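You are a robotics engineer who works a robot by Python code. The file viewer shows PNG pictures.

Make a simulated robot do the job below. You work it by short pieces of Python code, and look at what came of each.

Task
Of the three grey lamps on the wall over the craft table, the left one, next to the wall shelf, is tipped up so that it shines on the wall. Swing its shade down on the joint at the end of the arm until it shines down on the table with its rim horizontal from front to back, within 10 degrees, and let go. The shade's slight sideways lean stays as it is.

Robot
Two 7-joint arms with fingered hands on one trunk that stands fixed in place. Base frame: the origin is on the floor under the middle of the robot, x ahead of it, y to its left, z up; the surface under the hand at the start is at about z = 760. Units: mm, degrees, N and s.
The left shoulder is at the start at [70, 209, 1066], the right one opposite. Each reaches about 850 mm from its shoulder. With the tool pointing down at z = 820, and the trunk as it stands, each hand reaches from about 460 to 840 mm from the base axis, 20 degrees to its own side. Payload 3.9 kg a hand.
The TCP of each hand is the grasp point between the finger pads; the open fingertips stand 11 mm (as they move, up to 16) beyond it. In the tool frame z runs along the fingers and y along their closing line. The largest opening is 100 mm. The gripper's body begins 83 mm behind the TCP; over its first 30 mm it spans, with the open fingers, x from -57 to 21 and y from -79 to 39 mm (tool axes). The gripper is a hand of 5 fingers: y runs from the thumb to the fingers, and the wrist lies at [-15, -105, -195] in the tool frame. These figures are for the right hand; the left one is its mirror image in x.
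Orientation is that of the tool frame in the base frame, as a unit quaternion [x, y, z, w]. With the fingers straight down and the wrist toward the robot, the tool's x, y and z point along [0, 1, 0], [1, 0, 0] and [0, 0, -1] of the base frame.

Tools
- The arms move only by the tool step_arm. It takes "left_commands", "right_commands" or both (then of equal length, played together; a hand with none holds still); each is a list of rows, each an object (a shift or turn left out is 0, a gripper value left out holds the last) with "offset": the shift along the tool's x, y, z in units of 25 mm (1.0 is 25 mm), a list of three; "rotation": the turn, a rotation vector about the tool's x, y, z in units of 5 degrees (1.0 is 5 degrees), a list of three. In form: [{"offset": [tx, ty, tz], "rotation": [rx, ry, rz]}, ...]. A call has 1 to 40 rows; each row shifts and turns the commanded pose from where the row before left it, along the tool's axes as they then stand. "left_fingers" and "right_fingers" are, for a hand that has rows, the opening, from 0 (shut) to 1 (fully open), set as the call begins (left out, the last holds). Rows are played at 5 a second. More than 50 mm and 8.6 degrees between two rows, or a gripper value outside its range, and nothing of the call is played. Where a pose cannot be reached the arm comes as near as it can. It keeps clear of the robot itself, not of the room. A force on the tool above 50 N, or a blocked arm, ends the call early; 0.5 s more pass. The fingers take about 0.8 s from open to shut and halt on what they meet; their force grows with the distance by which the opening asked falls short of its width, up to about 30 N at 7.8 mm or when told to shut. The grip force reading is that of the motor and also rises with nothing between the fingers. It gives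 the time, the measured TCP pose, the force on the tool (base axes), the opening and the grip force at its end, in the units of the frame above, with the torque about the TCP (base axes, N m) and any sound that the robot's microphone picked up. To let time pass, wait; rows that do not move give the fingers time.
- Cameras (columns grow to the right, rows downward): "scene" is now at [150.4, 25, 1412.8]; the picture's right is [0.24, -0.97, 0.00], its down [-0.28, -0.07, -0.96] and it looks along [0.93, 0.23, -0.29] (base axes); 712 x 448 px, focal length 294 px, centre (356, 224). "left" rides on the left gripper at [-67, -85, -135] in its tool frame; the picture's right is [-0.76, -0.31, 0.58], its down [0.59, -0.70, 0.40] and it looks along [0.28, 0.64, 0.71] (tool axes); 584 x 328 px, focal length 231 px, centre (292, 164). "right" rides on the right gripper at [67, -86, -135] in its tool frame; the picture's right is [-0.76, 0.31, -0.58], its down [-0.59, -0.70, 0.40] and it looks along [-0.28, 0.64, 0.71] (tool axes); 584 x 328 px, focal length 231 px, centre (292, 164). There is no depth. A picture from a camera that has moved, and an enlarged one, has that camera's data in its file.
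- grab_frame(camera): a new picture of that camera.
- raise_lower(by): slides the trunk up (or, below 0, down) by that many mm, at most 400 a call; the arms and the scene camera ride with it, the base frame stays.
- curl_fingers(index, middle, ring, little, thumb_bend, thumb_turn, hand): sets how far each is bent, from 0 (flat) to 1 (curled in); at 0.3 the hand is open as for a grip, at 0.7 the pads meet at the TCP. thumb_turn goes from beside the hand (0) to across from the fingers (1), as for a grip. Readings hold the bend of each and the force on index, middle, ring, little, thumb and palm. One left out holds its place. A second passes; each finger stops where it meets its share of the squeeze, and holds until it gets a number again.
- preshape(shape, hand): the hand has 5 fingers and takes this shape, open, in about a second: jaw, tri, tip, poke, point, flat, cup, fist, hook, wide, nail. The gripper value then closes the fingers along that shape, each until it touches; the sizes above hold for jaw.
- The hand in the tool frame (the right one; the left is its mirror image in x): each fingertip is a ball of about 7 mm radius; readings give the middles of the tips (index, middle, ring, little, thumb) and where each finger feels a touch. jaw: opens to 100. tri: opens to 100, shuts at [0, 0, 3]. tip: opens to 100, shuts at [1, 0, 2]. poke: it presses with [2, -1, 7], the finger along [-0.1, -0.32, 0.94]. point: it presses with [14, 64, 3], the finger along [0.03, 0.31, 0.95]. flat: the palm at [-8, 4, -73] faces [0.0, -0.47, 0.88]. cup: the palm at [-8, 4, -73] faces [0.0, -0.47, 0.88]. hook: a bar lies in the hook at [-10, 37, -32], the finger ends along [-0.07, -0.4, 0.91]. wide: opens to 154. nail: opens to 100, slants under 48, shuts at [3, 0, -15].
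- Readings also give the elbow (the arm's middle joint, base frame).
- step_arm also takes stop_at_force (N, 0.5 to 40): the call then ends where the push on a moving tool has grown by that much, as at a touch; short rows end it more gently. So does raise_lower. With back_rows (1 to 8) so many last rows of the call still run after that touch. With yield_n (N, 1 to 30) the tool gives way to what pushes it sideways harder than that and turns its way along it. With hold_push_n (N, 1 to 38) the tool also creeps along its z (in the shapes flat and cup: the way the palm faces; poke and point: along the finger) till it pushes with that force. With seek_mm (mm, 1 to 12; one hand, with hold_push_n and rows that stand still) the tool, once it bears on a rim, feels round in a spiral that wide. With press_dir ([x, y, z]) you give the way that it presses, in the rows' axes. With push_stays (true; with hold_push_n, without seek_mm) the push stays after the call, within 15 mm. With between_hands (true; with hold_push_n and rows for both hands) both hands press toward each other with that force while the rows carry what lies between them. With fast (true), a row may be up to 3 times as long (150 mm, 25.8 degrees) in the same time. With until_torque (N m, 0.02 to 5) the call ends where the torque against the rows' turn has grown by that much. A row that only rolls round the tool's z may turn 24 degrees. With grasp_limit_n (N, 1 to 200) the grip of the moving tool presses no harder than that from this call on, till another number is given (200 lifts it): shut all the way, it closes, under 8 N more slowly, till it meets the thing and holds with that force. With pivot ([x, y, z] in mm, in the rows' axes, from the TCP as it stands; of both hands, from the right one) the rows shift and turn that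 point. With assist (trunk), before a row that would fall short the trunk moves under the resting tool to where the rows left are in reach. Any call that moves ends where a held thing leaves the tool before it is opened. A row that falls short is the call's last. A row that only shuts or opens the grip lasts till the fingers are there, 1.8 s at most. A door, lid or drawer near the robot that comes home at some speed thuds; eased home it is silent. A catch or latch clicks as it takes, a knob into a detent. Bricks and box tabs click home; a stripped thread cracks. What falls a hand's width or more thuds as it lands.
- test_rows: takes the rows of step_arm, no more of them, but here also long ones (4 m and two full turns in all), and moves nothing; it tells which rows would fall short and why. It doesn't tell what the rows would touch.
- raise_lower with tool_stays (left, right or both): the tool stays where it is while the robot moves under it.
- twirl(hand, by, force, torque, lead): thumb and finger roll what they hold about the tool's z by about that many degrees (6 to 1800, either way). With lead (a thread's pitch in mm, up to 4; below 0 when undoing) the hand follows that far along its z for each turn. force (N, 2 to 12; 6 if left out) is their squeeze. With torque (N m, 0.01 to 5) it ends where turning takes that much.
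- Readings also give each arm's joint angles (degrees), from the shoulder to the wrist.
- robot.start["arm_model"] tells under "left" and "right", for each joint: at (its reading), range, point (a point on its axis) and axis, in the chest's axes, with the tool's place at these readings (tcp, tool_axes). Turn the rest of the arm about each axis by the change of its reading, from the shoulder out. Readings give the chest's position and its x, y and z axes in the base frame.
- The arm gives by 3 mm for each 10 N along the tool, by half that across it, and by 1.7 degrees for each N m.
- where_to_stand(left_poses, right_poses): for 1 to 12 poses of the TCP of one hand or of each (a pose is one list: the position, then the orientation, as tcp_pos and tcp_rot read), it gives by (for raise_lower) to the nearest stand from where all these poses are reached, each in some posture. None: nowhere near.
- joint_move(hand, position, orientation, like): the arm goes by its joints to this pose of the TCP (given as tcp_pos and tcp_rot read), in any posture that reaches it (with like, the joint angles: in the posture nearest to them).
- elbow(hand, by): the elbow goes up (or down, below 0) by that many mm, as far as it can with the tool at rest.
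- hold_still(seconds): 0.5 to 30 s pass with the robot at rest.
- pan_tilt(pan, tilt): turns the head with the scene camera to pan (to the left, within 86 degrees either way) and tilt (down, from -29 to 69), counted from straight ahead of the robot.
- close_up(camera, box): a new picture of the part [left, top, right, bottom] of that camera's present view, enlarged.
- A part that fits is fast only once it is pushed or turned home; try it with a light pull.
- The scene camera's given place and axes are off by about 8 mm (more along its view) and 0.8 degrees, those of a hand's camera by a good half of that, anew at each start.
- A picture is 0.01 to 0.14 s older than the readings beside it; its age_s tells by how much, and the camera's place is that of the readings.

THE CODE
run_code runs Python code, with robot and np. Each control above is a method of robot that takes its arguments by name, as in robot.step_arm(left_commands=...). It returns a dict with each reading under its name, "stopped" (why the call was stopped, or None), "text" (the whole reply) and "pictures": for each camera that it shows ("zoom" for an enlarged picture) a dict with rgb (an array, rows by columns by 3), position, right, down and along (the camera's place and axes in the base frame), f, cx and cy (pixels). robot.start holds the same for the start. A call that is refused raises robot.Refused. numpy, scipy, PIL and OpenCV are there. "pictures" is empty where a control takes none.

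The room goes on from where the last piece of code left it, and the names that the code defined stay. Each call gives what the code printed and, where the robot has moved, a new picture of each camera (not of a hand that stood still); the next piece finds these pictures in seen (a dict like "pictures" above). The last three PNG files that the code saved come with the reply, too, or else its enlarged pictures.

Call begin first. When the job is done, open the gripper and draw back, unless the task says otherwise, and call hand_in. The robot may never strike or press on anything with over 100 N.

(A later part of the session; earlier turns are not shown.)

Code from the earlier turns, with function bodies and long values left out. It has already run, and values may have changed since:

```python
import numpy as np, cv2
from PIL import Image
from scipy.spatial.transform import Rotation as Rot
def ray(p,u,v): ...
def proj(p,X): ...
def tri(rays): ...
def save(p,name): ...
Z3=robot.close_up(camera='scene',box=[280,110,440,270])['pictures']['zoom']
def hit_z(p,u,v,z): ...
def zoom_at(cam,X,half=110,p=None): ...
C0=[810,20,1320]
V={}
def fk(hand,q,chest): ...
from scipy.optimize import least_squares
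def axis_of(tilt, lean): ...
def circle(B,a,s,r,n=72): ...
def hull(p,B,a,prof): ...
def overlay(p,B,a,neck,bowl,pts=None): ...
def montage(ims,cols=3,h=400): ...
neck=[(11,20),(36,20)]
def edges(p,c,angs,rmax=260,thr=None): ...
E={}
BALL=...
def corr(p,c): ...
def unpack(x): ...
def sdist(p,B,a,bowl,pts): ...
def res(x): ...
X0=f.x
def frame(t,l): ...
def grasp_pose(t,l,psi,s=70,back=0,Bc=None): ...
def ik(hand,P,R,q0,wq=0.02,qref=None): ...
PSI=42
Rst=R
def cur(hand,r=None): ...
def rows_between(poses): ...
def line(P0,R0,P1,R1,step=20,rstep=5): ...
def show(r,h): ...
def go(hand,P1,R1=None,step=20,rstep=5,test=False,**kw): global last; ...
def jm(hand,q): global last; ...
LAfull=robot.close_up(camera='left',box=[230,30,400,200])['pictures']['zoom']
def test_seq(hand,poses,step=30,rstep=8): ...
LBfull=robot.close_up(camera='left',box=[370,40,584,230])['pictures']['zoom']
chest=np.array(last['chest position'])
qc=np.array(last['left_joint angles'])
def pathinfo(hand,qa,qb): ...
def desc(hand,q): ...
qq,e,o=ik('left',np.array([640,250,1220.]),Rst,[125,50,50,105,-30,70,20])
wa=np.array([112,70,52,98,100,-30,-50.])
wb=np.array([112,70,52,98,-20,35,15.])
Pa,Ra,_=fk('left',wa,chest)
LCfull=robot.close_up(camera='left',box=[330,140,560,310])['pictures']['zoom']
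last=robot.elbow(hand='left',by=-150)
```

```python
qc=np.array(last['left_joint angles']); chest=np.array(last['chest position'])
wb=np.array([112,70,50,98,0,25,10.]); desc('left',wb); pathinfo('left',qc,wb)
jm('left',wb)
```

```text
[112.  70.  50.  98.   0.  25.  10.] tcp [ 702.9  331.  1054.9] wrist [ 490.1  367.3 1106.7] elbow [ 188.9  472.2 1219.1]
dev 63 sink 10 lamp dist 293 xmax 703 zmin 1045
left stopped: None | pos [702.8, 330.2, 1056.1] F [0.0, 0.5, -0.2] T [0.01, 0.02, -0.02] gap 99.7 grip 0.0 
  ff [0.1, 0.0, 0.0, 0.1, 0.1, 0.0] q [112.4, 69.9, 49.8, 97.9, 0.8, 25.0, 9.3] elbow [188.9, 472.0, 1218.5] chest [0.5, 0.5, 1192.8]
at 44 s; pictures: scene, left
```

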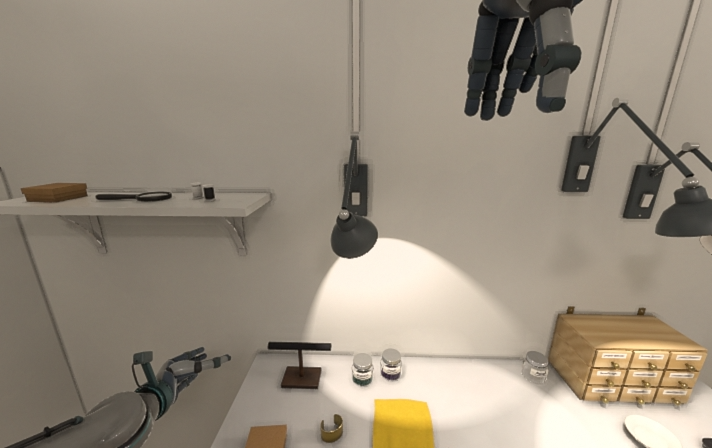

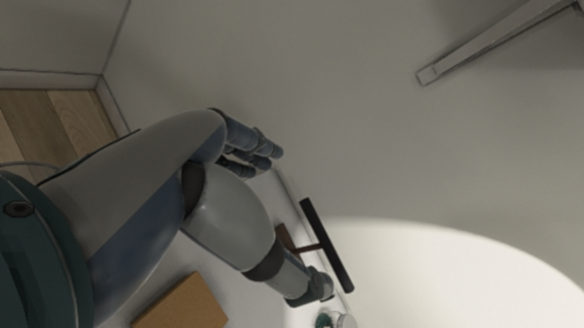

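```python
E['lA']=edges(V['lA'],(290,215),range(-45,255,4))
E['lB']=edges(V['lB'],(310,195),range(0,268,4))
E['lC']=edges(V['lC'],(270,180),range(50,325,4))
BALL.update({'lA':(327,124),'lB':(438,109),'lC':(412,214)})
CAM={k:{'s':0,'r':1,'l':2}[k[0]] for k in V}
f=least_squares(res,X0,loss='soft_l1')
X1=f.x; B,a,bowl,cs=unpack(f.x); print(B,f.x[3:9],np.round(a*100,1),cs,np.std(f.fun))
Image.fromarray(montage([overlay(corr(V[k],cs[CAM[k]]),B,a,neck,bowl,E[k]) for k in ['s0','s400','r0','lA','lB','lC']],h=328)).save('ov.png')
B0=B.copy(); T0,L0=X1[3],X1[4]; CS=cs.copy(); BOWL=list(bowl)
cl=lambda p:corr(p,CS[2]); csn=lambda p:corr(p,CS[0])
EL=tri([ray(cl(LAfull),290,42),ray(cl(LBfull),444,48),ray(cl(LCfull),400,94),ray(csn(Z3),342,107)]); print('elbow',EL)
BA=tri([ray(cl(LAfull),254,121),ray(cl(LBfull),342,121),ray(cl(LCfull),262,68),ray(csn(Z3),344,223)]); print('arm base',BA)
test_seq('left',[(np.array([640,250,1200.]),Rst),grasp_pose(T0,L0,PSI,back=150),grasp_pose(T0,L0,PSI),grasp_pose(17,L0,PSI),grasp_pose(-4,L0,PSI),grasp_pose(-4,L0,PSI,back=150)],step=45)
```

```text
[ 760.6   32.5 1368.3] [33.8 14.4 85.8 42.4 51.7 57.6] [ 53.8 -24.9 -80.5] [[ 0.7  2.3  3.1  1.  -0.5  0.2]
 [-7.1  7.6  1.1 -0.1  0.4  0. ]
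 [ 3.2  1.1 -4.3 -0.1  0.2  0. ]] 0.6105462550450342
elbow (array([ 951.1,   10. , 1529.4]), [1.2, 1.8, 1.1, 1.0])
arm base (array([1025.1,    8.9, 1421.6]), [1.0, 4.5, 2.3, 1.3])
23 rows
every row is in reach
left fingertips at the last pose, as now bent (base frame): [[679.0, 155.0, 1276.0], [682.0, 149.0, 1259.0], [679.0, 148.0, 1242.0], [659.0, 155.0, 1226.0], [607.0, 70.0, 1297.0]]
at 44 s; pictures: scene, ov.png
```

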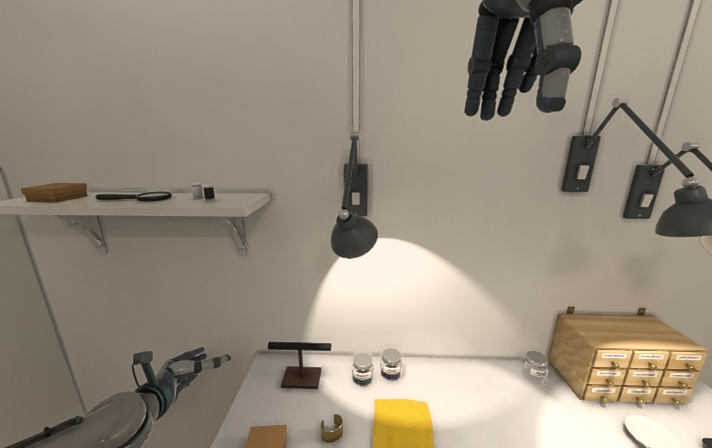

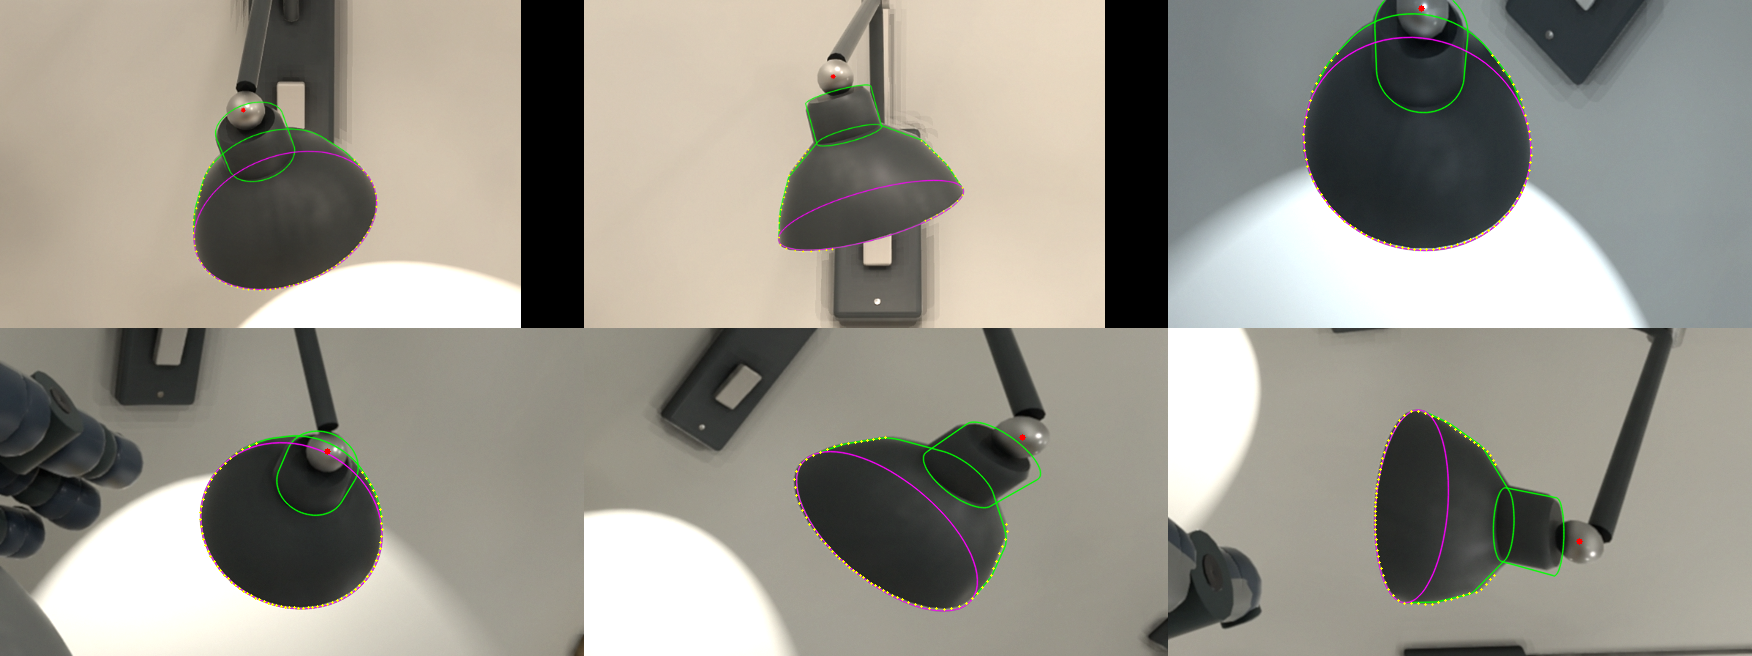

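View /workdir/runs/start0/ov.png

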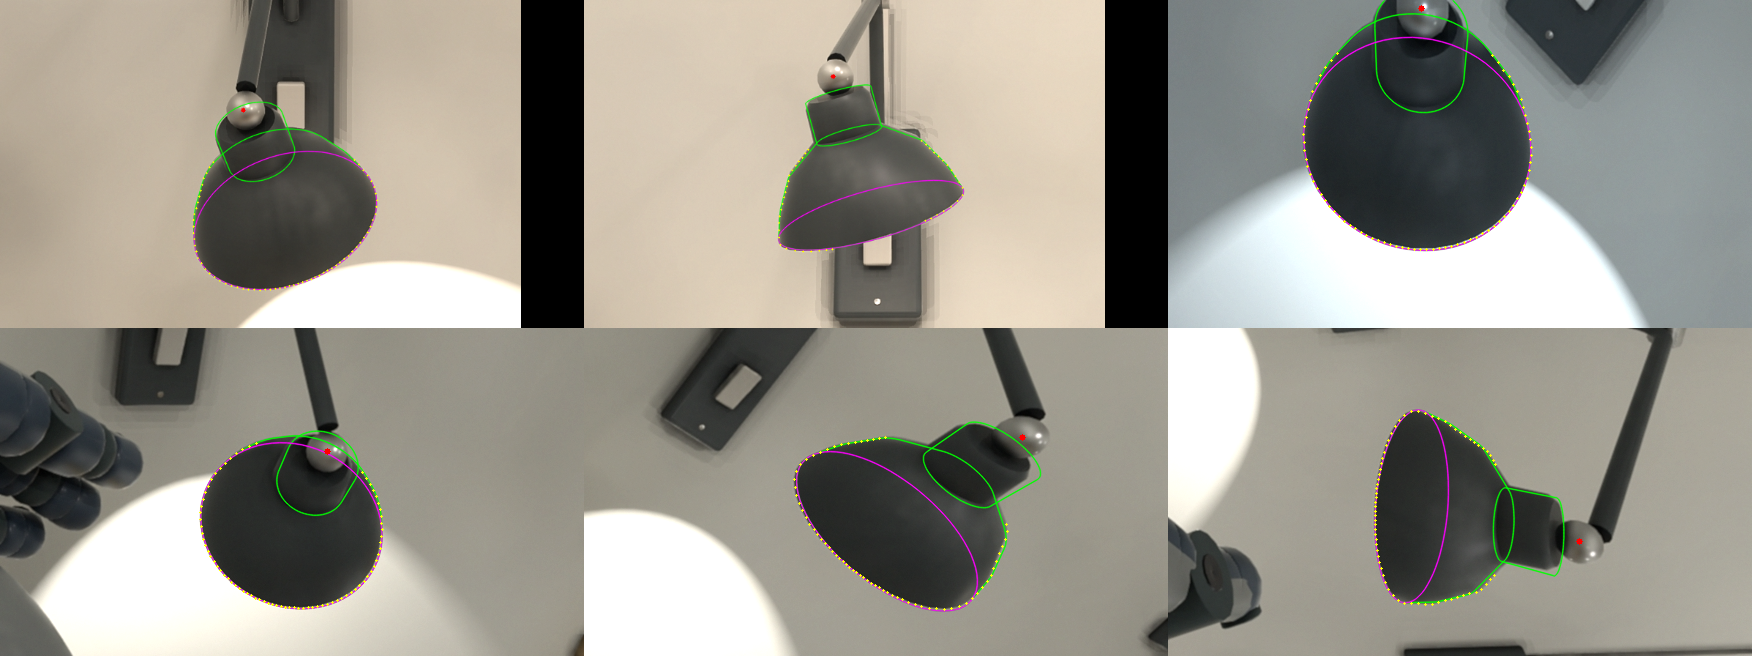

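```python
go('left',[640,250,1200],Rst)
last=robot.preshape(shape='wide',hand='left'); print(last['left_fingertips'],last['left_finger_gap'],last['left_bend'])
go('left',*grasp_pose(T0,L0,PSI,back=130))
def views(half=130):
    out={}
    for c,i in (('scene',0),('right',1),('left',2)):
        out[c]=zoom_at(c,[790,25,1315],half)
    return out
W=views(150)
```

```text
left stopped: None | pos [638.6, 249.4, 1199.9] F [-1.0, 1.0, -0.2] T [-0.02, -0.01, -0.03] gap 99.7 grip 0.0 
  ff [0.0, 0.0, 0.0, 0.0, 0.1, 0.0] q [114.3, 65.3, 57.1, 122.3, -33.0, 86.2, 8.3] elbow [207.5, 458.1, 1237.1] chest [0.6, 0.7, 1192.8]
[[-6.0, 82.6, -20.3], [11.1, 81.8, -13.7], [28.0, 83.4, -19.5], [46.2, 72.7, -39.2], [0.3, -85.1, -13.0]] 152.5 [0.11, 0.14, 0.1, 0.0, 0.0, 1.0]
left stopped: None | pos [730.4, 102.9, 1240.2] F [-0.2, -0.2, -0.3] T [0.02, 0.04, 0.01] gap 153.4 grip 0.1 
  ff [0.1, 0.1, 0.0, 0.0, 0.0, 0.0] q [101.8, 33.4, 58.0, 83.5, -65.9, 81.1, 40.1] elbow [320.0, 346.5, 1229.0] chest [0.2, 0.9, 1192.8]
at 49 s; pictures: scene, left, 085_zoom.png, 087_zoom.png, 089_zoom.png
```

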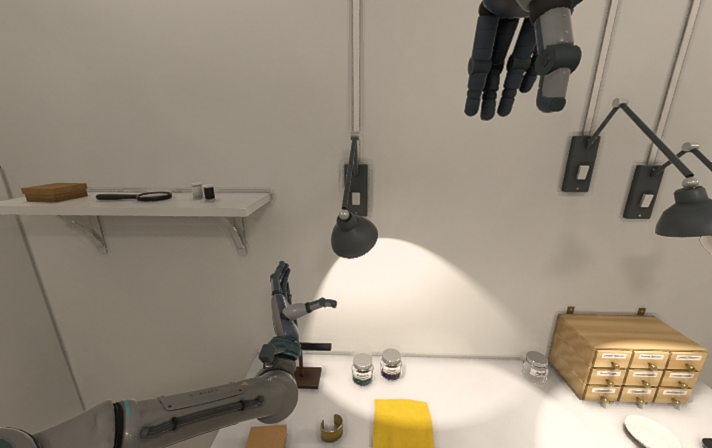

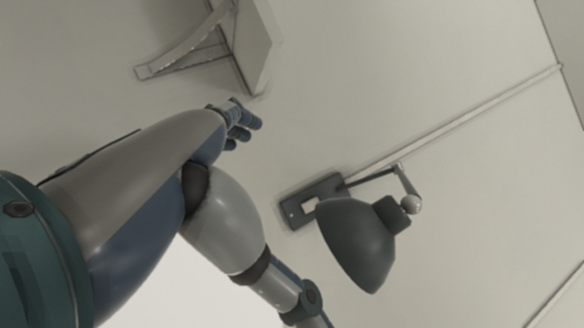

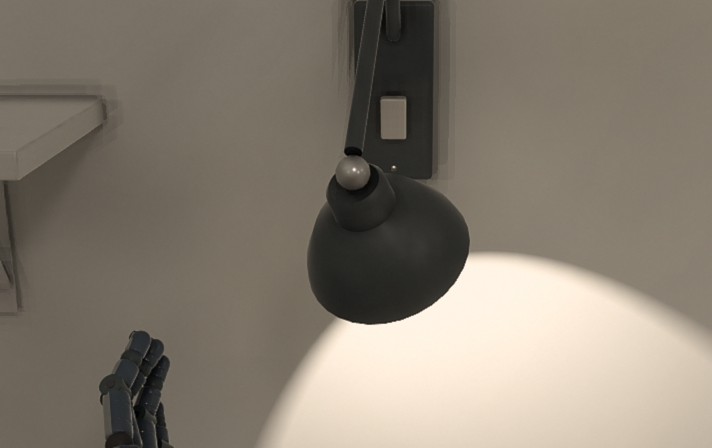

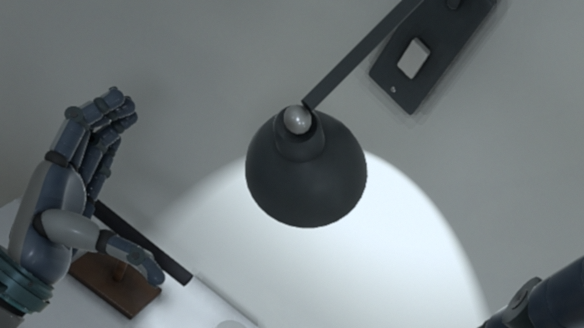

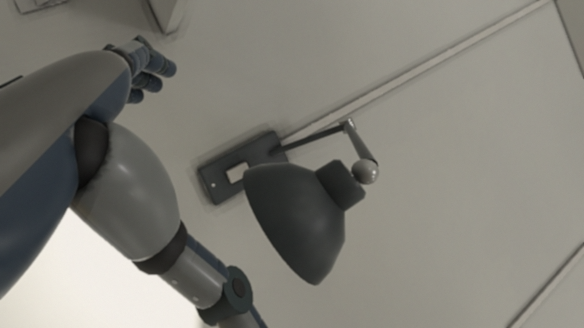

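```python
CI={'scene':0,'right':1,'left':2}
def tips(hand='left'):
    P,R=cur(hand); return P+np.array(last[hand+'_fingertips'])@R.T
def check(t,l,half=130,Bc=None):
    Bc=B0 if Bc is None else Bc
    W=views(half); ims=[]
    for c in W:
        p=corr(W[c],CS[CI[c]]); im=overlay(p,Bc,axis_of(t,l),neck,BOWL)
        for X in tips():
            u=proj(p,X); rr=7*p['f']/((X-p['position'])@p['along']); cv2.circle(im,(int(u[0]),int(u[1])),int(rr),(255,255,0),1,cv2.LINE_AA)
        ims.append(im)
    Image.fromarray(montage(ims,cols=2,h=448)).save('chk.png'); return W
go('left',*grasp_pose(T0,L0,PSI,back=50),step=10,stop_at_force=4)
W=check(T0,L0)
```

```text
left stopped: None | pos [772.2, 46.5, 1283.0] F [-0.1, -0.4, -0.4] T [0.01, 0.03, 0.0] gap 153.4 grip 0.0 
  ff [0.0, 0.1, 0.1, 0.0, 0.0, 0.0] q [101.4, 20.4, 61.3, 67.2, -58.5, 73.7, 42.5] elbow [345.9, 283.3, 1229.1] chest [0.7, 0.4, 1192.8]
at 53 s; pictures: scene, left, chk.png
```

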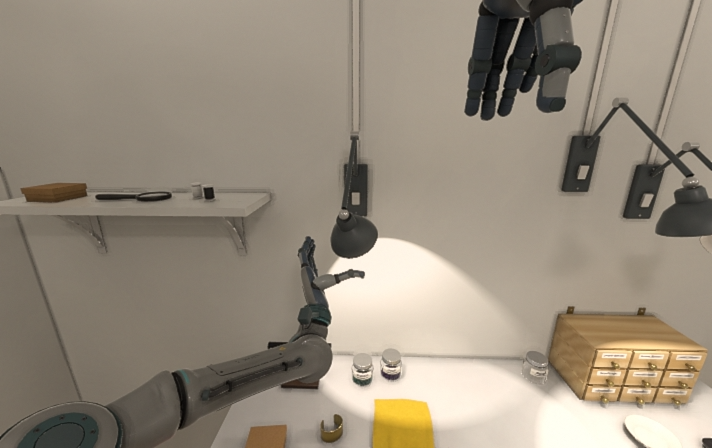

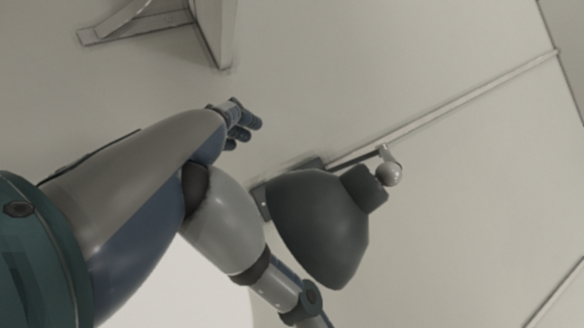

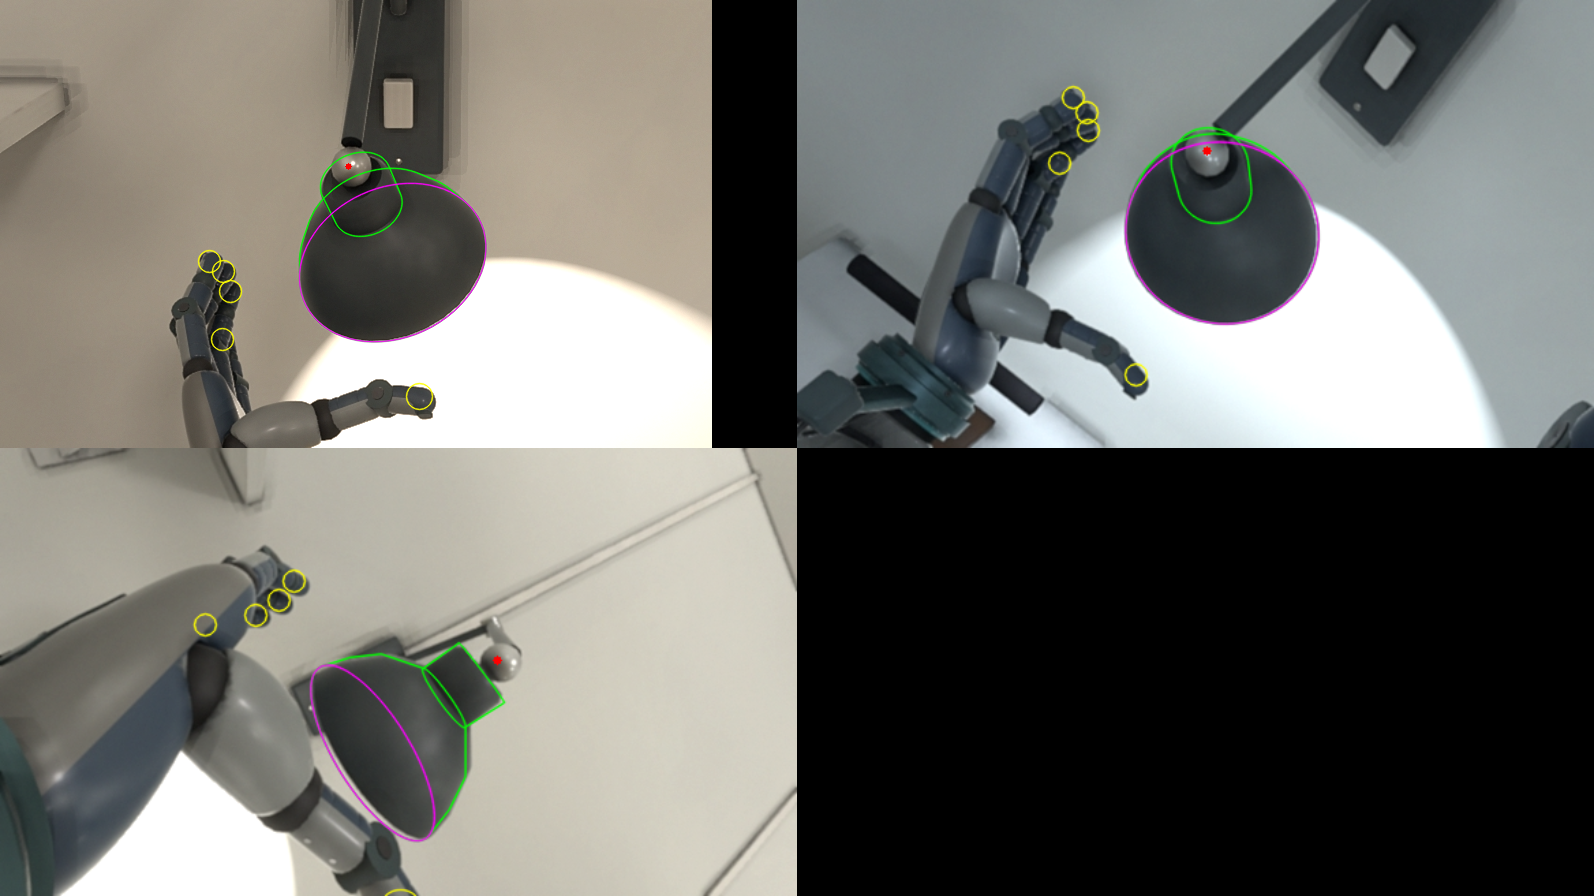

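```python
go('left',*grasp_pose(T0,L0,PSI,s=71,back=0),step=4,stop_at_force=2.5)
W=check(T0,L0)
```

```text
left stopped: None | pos [799.5, 15.4, 1311.3] F [0.3, 0.1, 0.0] T [-0.01, 0.01, 0.02] gap 153.4 grip 0.1 
  ff [0.1, 0.1, 0.0, 0.0, 0.0, 0.0] q [100.7, 11.4, 63.4, 53.7, -53.5, 65.9, 45.7] elbow [356.9, 239.9, 1232.7] chest [0.6, 0.8, 1192.8]
at 56 s; pictures: scene, left, chk.png
```

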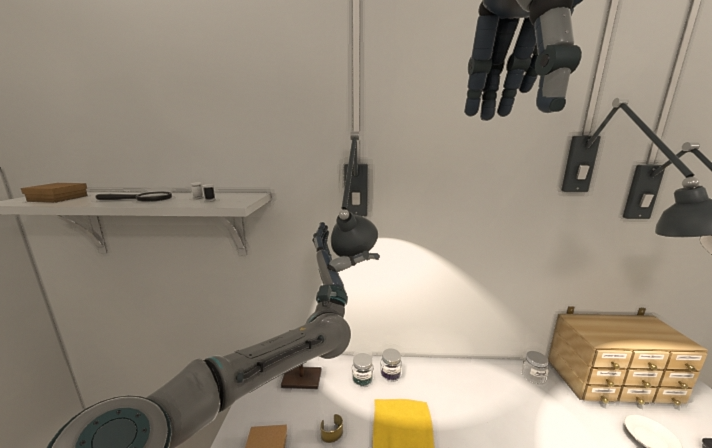

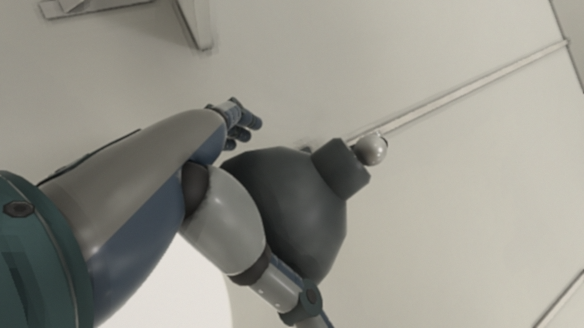

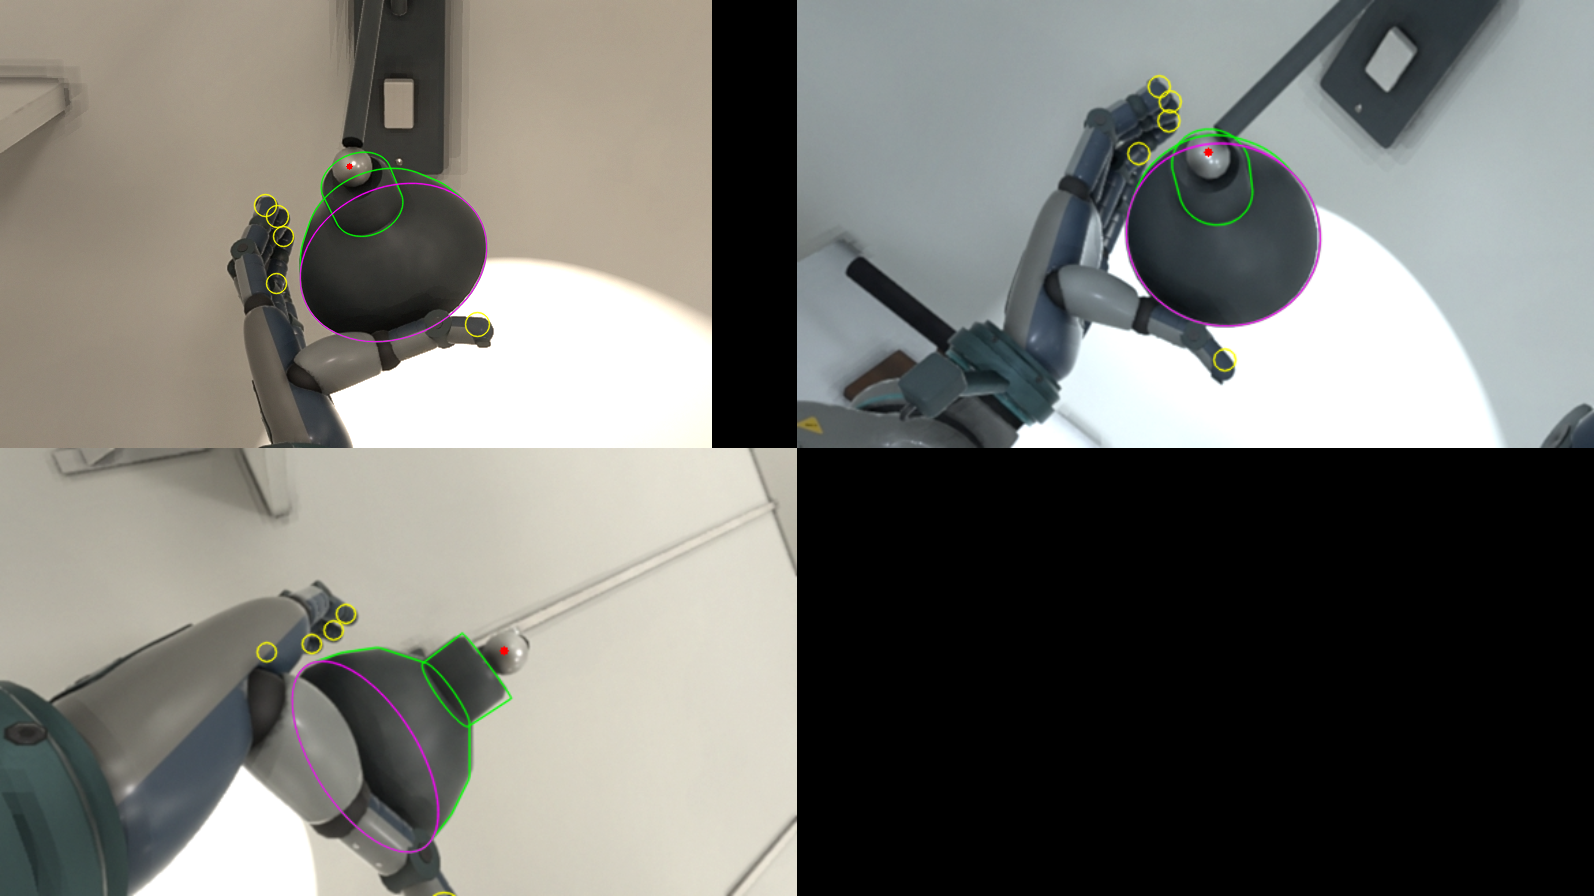

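```python
def still(n=3,**kw):
    global last
    last=robot.step_arm(left_commands=[{'offset':[0,0,0]}]*n,**kw); show(last,'left'); print('  tips',last['left_fingertips']); return last
for g in (0.92,0.86,0.80):
    r=still(3,left_fingers=g,grasp_limit_n=6)
    if max(r['left_finger forces'])>0.8: break
print(r['text'])
W=check(T0,L0)
```

```text
left stopped: None | pos [799.6, 15.5, 1311.3] F [1.3, 0.0, -0.5] T [-0.02, -0.01, -0.01] gap 142.0 grip 0.0 
  ff [0.0, 0.0, 0.0, 0.0, 0.0, 0.0] q [100.7, 11.5, 63.4, 53.7, -53.5, 65.9, 45.7] elbow [356.9, 239.9, 1232.7] chest [0.6, 0.6, 1192.8]
  tips [[-6.4, 76.3, -14.4], [11.1, 77.4, -10.3], [27.9, 77.8, -14.5], [45.3, 72.2, -36.8], [0.5, -80.0, -9.9]]
left stopped: None | pos [799.7, 15.5, 1311.4] F [1.1, -0.6, -0.3] T [-0.01, 0.02, 0.01] gap 131.2 grip 0.1 
  ff [0.0, 0.0, 0.1, 0.0, 0.1, 0.1] q [100.7, 11.5, 63.4, 53.7, -53.5, 65.9, 45.7] elbow [356.9, 239.9, 1232.7] chest [0.7, 0.6, 1192.8]
  tips [[-6.0, 70.9, -9.9], [11.0, 74.0, -7.1], [27.2, 73.0, -9.4], [44.0, 68.0, -32.4], [-0.3, -75.5, -4.9]]
left stopped: None | pos [799.5, 15.2, 1311.3] F [0.1, -0.9, 0.4] T [0.01, 0.0, 0.04] gap 122.5 grip 0.0 
  ff [0.1, 0.0, 0.0, 0.1, 0.0, 0.0] q [100.7, 11.4, 63.4, 53.7, -53.5, 65.9, 45.7] elbow [356.9, 239.9, 1232.7] chest [0.6, 0.6, 1192.8]
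  tips [[-5.6, 67.1, -7.2], [10.6, 69.4, -2.8], [27.1, 68.9, -7.1], [43.9, 64.5, -28.5], [0.2, -68.5, -2.6]]
t: 60.5
left_tcp_pos: [799.5, 15.2, 1311.3]
left_tcp_rot: [0.255, 0.397, -0.273, 0.839]
left_ft_force: [0.1, -0.9, 0.4]
left_mean force: [0.16, 0.07, 0.03]
left_torque: [0.01, 0.0, 0.04]
left_finger_gap: 122.5
left_grasp_force: 0.0
left_shape: wide
left_bend: [0.23, 0.23, 0.23, 0.15, 0.0, 1.0]
left_finger forces: [0.1, 0.0, 0.0, 0.1, 0.0, 0.0]
left_fingertips: [[-5.6, 67.1, -7.2], [10.6, 69.4, -2.8], [27.1, 68.9, -7.1], [43.9, 64.5, -28.5], [0.2, -68.5, -2.6]]
left_joint angles: [100.7, 11.4, 63.4, 53.7, -53.5, 65.9, 45.7]
left_elbow: [356.9, 239.9, 1232.7]
right_tcp_pos: [415.9, -118.3, 1558.8]
right_tcp_rot: [0.698, 0.716, 0.0, 0.0]
right_ft_force: [0.1, 0.6, -0.6]
right_mean force: [0.02, -0.24, -0.06]
right_torque: [-0.01, 0.03, 0.02]
right_finger_gap: 99.9
right_grasp_force: 0.0
right_shape: jaw
right_bend: [0.3, 0.3, 0.3, 0.3, 0.3, 0.98]
right_finger forces: [0.1, 0.0, 0.1, 0.0, 0.0, 0.0]
right_fingertips: [[5.8, 55.2, 0.5], [-10.7, 57.3, 4.4], [-27.8, 57.2, 0.0], [-43.0, 52.9, -21.3], [-0.4, -57.9, 2.9]]
right_joint angles: [168.1, 8.2, 52.6, 34.7, 9.9, -138.4, 72.3]
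right_elbow: [148.4, -227.7, 1470.0]
left joints allow a turn about the tool's z of: [30.0, -130.0]
trunk travel left (down, up): [-833.0, 7.0]
chest position: [0.6, 0.6, 1192.8]
chest axes: [[1.0, 0.0, 0.0], [0.0, 1.0, 0.0], [0.0, 0.0, 1.0]]
head pan, tilt: [0.1, 18.0]
at 60 s; pictures: scene, left, chk.png
```

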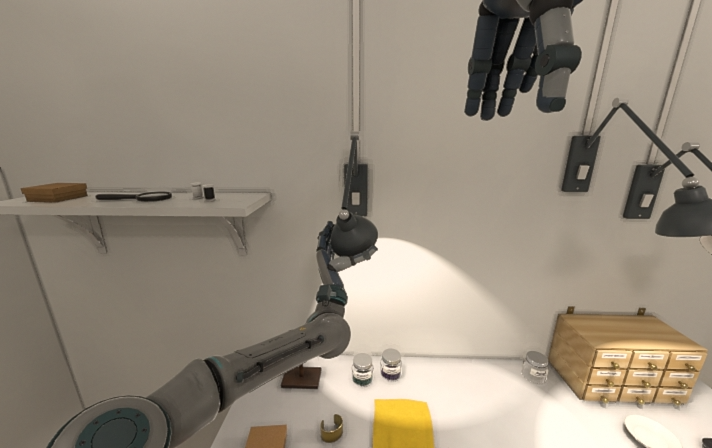

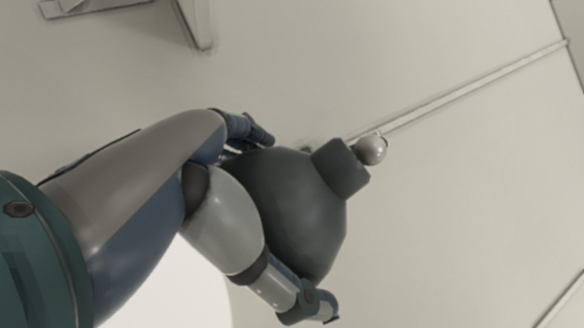

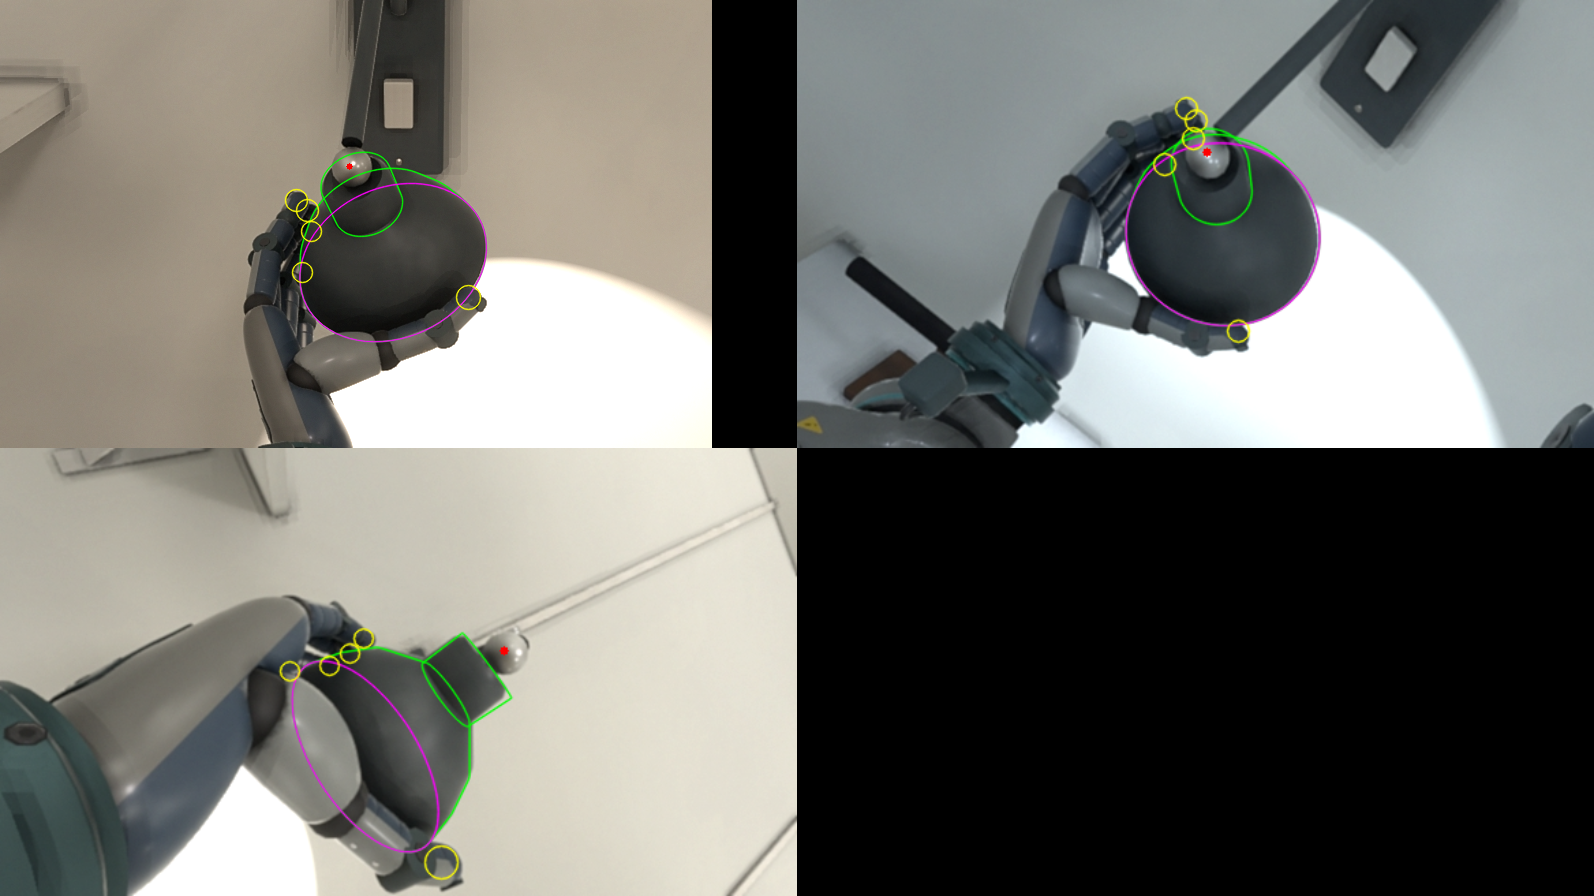

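```python
for g in (0.76,0.72,0.68,0.63):
    r=still(4,left_fingers=g,grasp_limit_n=8)
    print('  mean',r.get('left_mean force'))
    if np.linalg.norm(r.get('left_mean force',[0,0,0]))>5: break
print([l for l in r['text'].split('\n') if l.startswith('left')])
W=check(T0,L0)
```

```text
left stopped: None | pos [799.6, 15.3, 1311.3] F [0.7, 0.3, -0.4] T [-0.01, 0.0, 0.01] gap 117.2 grip 0.1 
  ff [0.0, 0.0, 0.1, 0.0, 0.0, 0.0] q [100.7, 11.4, 63.4, 53.7, -53.5, 65.9, 45.7] elbow [356.9, 239.9, 1232.7] chest [0.6, 0.6, 1192.8]
  tips [[-6.1, 64.1, -4.6], [10.9, 64.3, -1.2], [26.8, 66.1, -4.8], [42.8, 61.2, -26.2], [0.5, -66.8, -1.4]]
  mean [-0.03, 0.29, 0.01]
left stopped: None | pos [799.4, 17.3, 1310.7] F [-0.5, 0.5, -0.4] T [0.02, 0.02, 0.04] gap 110.3 grip 1.5 
  ff [0.1, 1.1, 0.0, 0.0, 0.8, 0.0] q [100.7, 11.5, 63.4, 53.8, -53.5, 66.0, 45.6] elbow [356.9, 239.9, 1232.7] chest [0.6, 0.8, 1192.8]
  >> left_touch: [-, [13.2, 55.7, 2.1], -, -, [2.1, -54.0, -1.8]]
  tips [[-5.7, 58.4, -2.9], [10.9, 62.2, 1.3], [26.9, 57.4, 0.1], [43.1, 52.6, -21.4], [-0.1, -60.1, 1.0]]
  mean [-0.83, 0.07, -0.08]
left stopped: None | pos [798.7, 16.1, 1311.6] F [-3.0, 1.3, 0.0] T [0.07, -0.02, -0.04] gap 107.8 grip 7.6 
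  ff [1.1, 4.2, 0.0, 0.0, 6.5, 0.1] q [100.7, 11.6, 63.4, 53.9, -53.7, 66.0, 45.7] elbow [355.0, 241.0, 1232.5] chest [0.2, 0.9, 1192.8]
  >> left_touch: [[-4.7, 48.7, -14.8], [11.7, 57.0, 1.7], -, -, [1.9, -52.1, 0.0]]
  tips [[-6.8, 56.8, -1.6], [10.9, 62.2, 1.3], [26.9, 57.4, 0.1], [43.1, 52.6, -21.4], [-0.3, -58.5, 2.2]]
  mean [-1.17, 0.45, -0.02]
left stopped: None | pos [798.7, 16.1, 1311.6] F [-1.8, 0.1, 0.7] T [0.04, 0.0, -0.02] gap 103.7 grip 8.4 
  ff [1.3, 4.1, 0.0, 0.0, 6.7, 0.1] q [100.7, 11.6, 63.4, 54.0, -53.7, 66.0, 45.7] elbow [355.0, 241.0, 1232.5] chest [0.2, 0.8, 1192.8]
  >> left_touch: [[-4.3, 49.2, -14.1], [12.0, 56.9, 1.8], -, -, [1.5, -52.4, -0.3]]
  tips [[-6.8, 56.8, -1.6], [10.6, 63.0, 1.2], [26.9, 57.4, 0.1], [43.1, 52.6, -21.4], [-0.3, -58.5, 2.2]]
  mean [-2.61, 0.62, -0.05]
['left_tcp_pos: [798.7, 16.1, 1311.6]', 'left_tcp_rot: [0.256, 0.396, -0.272, 0.839]', 'left_ft_force: [-1.8, 0.1, 0.7]', 'left_mean force: [-2.61, 0.62, -0.05]', 'left_torque: [0.04, 0.0, -0.02]', 'left_finger_gap: 103.7', 'left_grasp_force: 8.4', 'left_shape: wide', 'left_bend: [0.31, 0.27, 0.31, 0.32, 0.32, 0.98]', 'left_finger forces: [1.3, 4.1, 0.0, 0.0, 6.7, 0.1]', 'left_fingertips: [[-6.8, 56.8, -1.6], [10.6, 63.0, 1.2], [26.9, 57.4, 0.1], [43.1, 52.6, -21.4], [-0.3, -58.5, 2.2]]', 'left_touch: [[-4.3, 49.2, -14.1], [12.0, 56.9, 1.8], -, -, [1.5, -52.4, -0.3]]', 'left_joint angles: [100.7, 11.6, 63.4, 54.0, -53.7, 66.0, 45.7]', 'left_elbow: [355.0, 241.0, 1232.5]', "left joints allow a turn about the tool's z of: [30.0, -130.0]"]
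at 66 s; pictures: scene, left, chk.png
```

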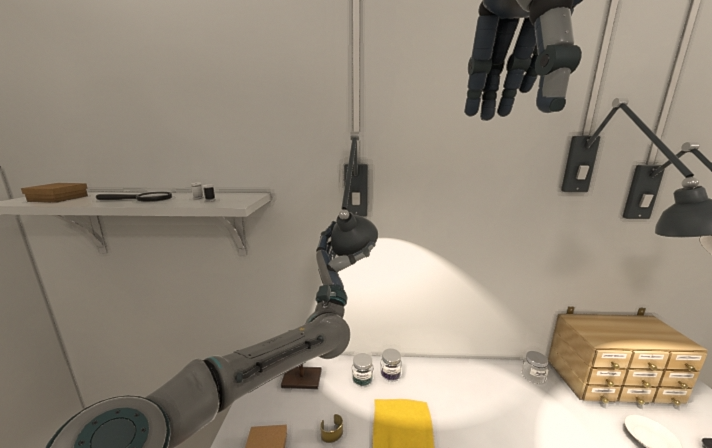

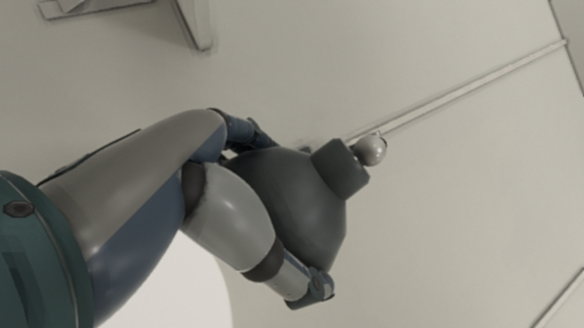

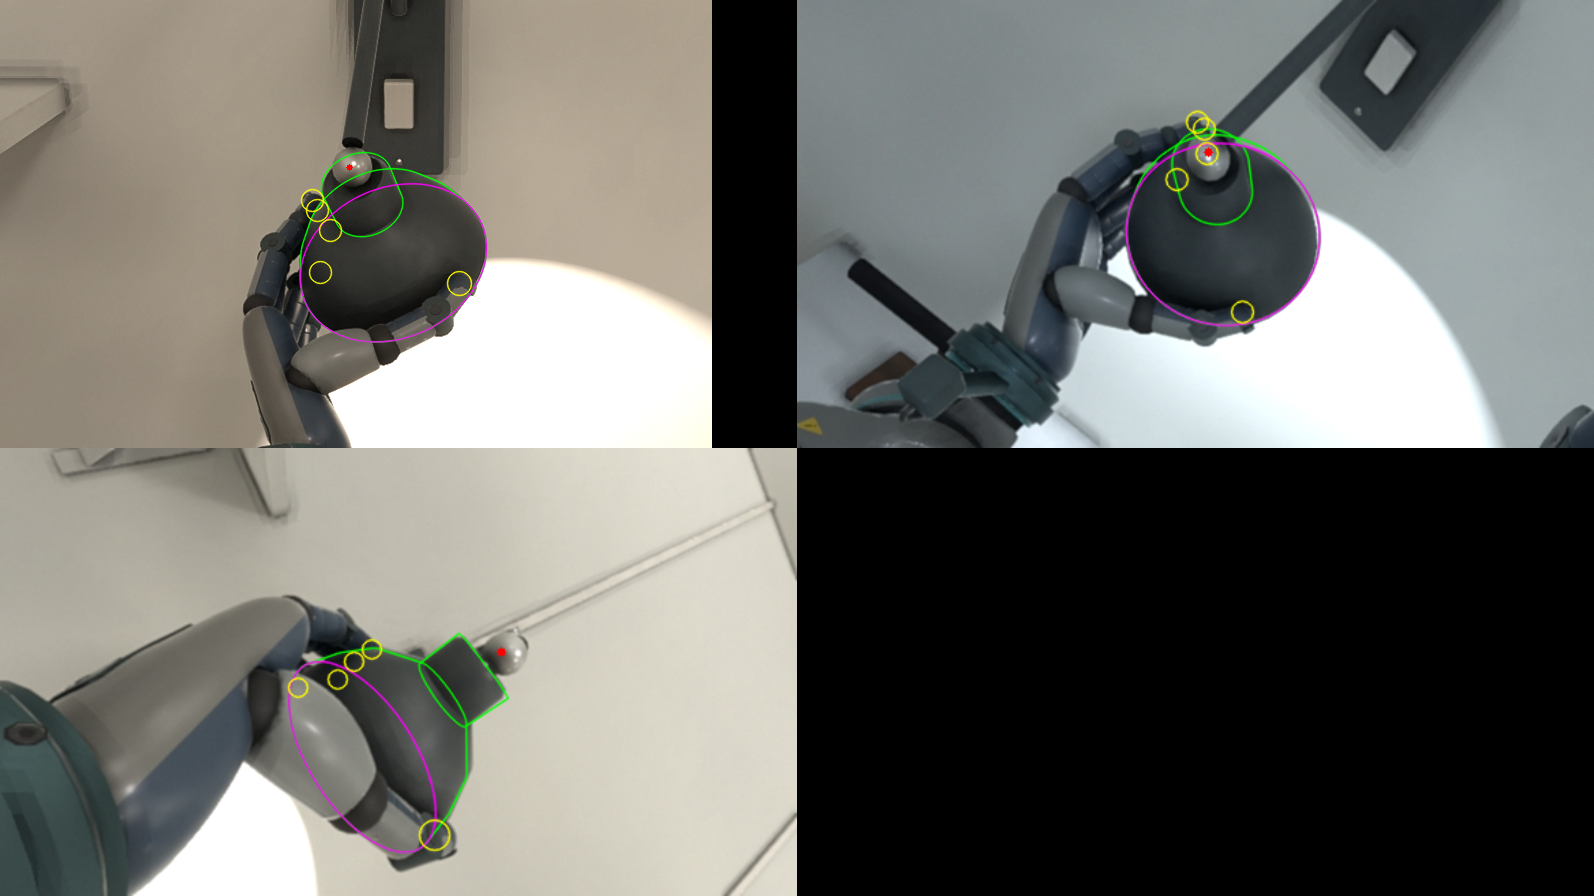

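```python
r=still(4,left_fingers=0.58,grasp_limit_n=14); print(r.get('left_mean force'))
HAX=np.array([0.03,1,0]);HAX/=np.linalg.norm(HAX)
Pg,Rg=cur('left')
def swing(deg,per=1.0,axis=None,piv=None,**kw):
    global last
    axis=HAX if axis is None else axis; piv=B0 if piv is None else piv
    P0,R0=cur('left'); n=int(np.ceil(abs(deg)/per)); poses=[]
    for k in range(n+1):
        Q=Rot.from_rotvec(axis*np.radians(deg*k/n)).as_matrix(); poses.append((piv+Q@(P0-piv),Q@R0))
    rows=rows_between(poses)+[{'offset':[0,0,0]}]*3
    last=robot.step_arm(left_commands=rows,**kw); show(last,'left')
    P,R=cur('left'); F=np.array(last.get('left_mean force',last['left_ft_force'])); T=np.array(last['left_torque'])
    print('  mean F',F,'torque about ball',np.round(T+np.cross((P-B0)/1000,F),2).tolist(),'turned',np.degrees(Rot.from_matrix(R@Rg.T).as_rotvec()))
def held_axis():
    P,R=cur('left'); a=R@Rg.T@axis_of(T0,L0); return np.degrees(np.arctan2(a[0],-a[2])),np.degrees(np.arcsin(-a[1]))
swing(7,stop_at_force=15)
print(held_axis())
W=check(*held_axis())
```

```text
left stopped: None | pos [798.7, 17.4, 1310.8] F [-3.4, 1.9, 0.6] T [-0.03, 0.0, 0.1] gap 100.3 grip 13.6 
  ff [6.6, 7.6, 0.0, 0.1, 14.5, 0.1] q [100.7, 11.6, 63.4, 54.0, -53.4, 66.3, 45.3] elbow [355.0, 241.0, 1232.5] chest [-0.1, 1.1, 1192.8]
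  >> left_touch: [[-5.2, 47.8, -13.2], [11.3, 56.3, 3.4], -, -, [0.7, -52.8, -0.3]]
  tips [[-6.0, 56.1, -1.0], [11.4, 61.3, 3.1], [26.3, 53.9, 0.8], [42.8, 50.6, -19.5], [0.6, -58.3, 2.4]]
[-3.02, 1.21, 0.02]
left stopped: None | pos [793.1, 16.9, 1308.0] F [-0.1, 1.7, 3.7] T [0.16, -0.2, 0.09] gap 101.3 grip 13.9 
  ff [7.3, 8.7, 0.0, 0.0, 12.8, 0.0] q [102.6, 16.9, 67.1, 63.8, -45.5, 62.2, 37.0] elbow [348.4, 268.2, 1241.7] chest [-0.8, 1.3, 1191.9]
  >> left_touch: [[-4.8, 47.6, -12.5], [11.5, 57.4, 2.3], -, -, [0.7, -52.7, -0.3]]
  mean F [-0.5  2.   3.7] torque about ball [0.22, -0.29, 0.15] turned [ 1.   6.7 -0. ]
(np.float64(26.886758210916593), np.float64(13.54615482212578))
at 69 s; pictures: scene, left, chk.png
```

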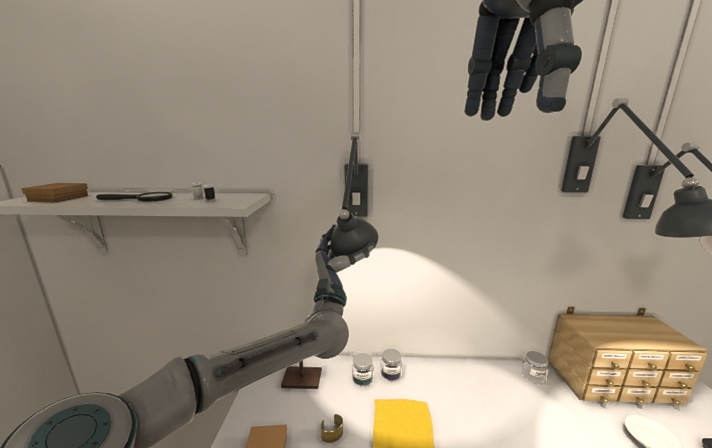

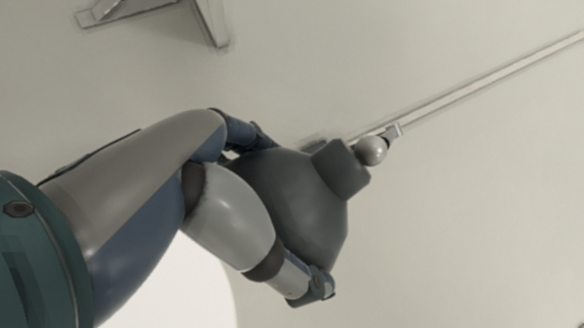

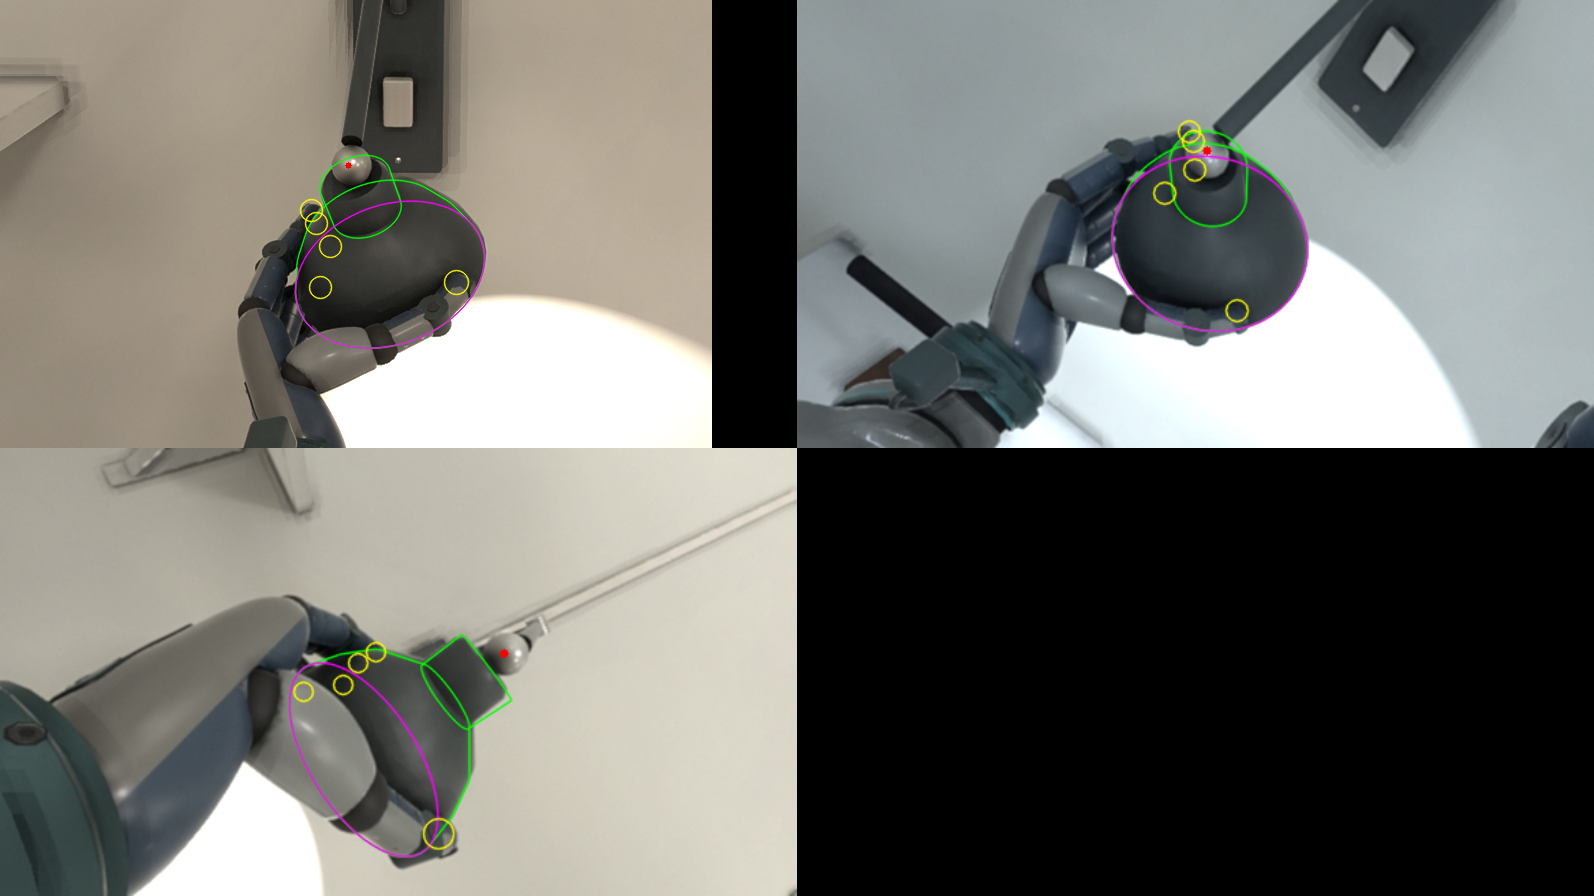

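```python
swing(9,stop_at_force=12)
print(held_axis())
W=check(*held_axis())
```

```text
left stopped: None | pos [781.2, 18.0, 1303.9] F [0.0, 3.1, 4.1] T [0.14, -0.09, 0.16] gap 100.7 grip 13.9 
  ff [6.3, 8.8, 0.1, 0.0, 12.6, 0.0] q [106.8, 21.8, 67.9, 74.1, -31.1, 59.5, 27.4] elbow [338.5, 290.7, 1262.3] chest [-0.5, 1.2, 1191.9]
  >> left_touch: [[-5.7, 48.2, -13.5], [12.5, 57.3, 2.7], -, -, [0.2, -52.9, -0.9]]
  mean F [0.  2.1 3.9] torque about ball [0.22, -0.17, 0.2] turned [ 1.  15.8 -0.1]
(np.float64(17.779715452253157), np.float64(13.590704258075093))
at 71 s; pictures: scene, left, chk.png
```

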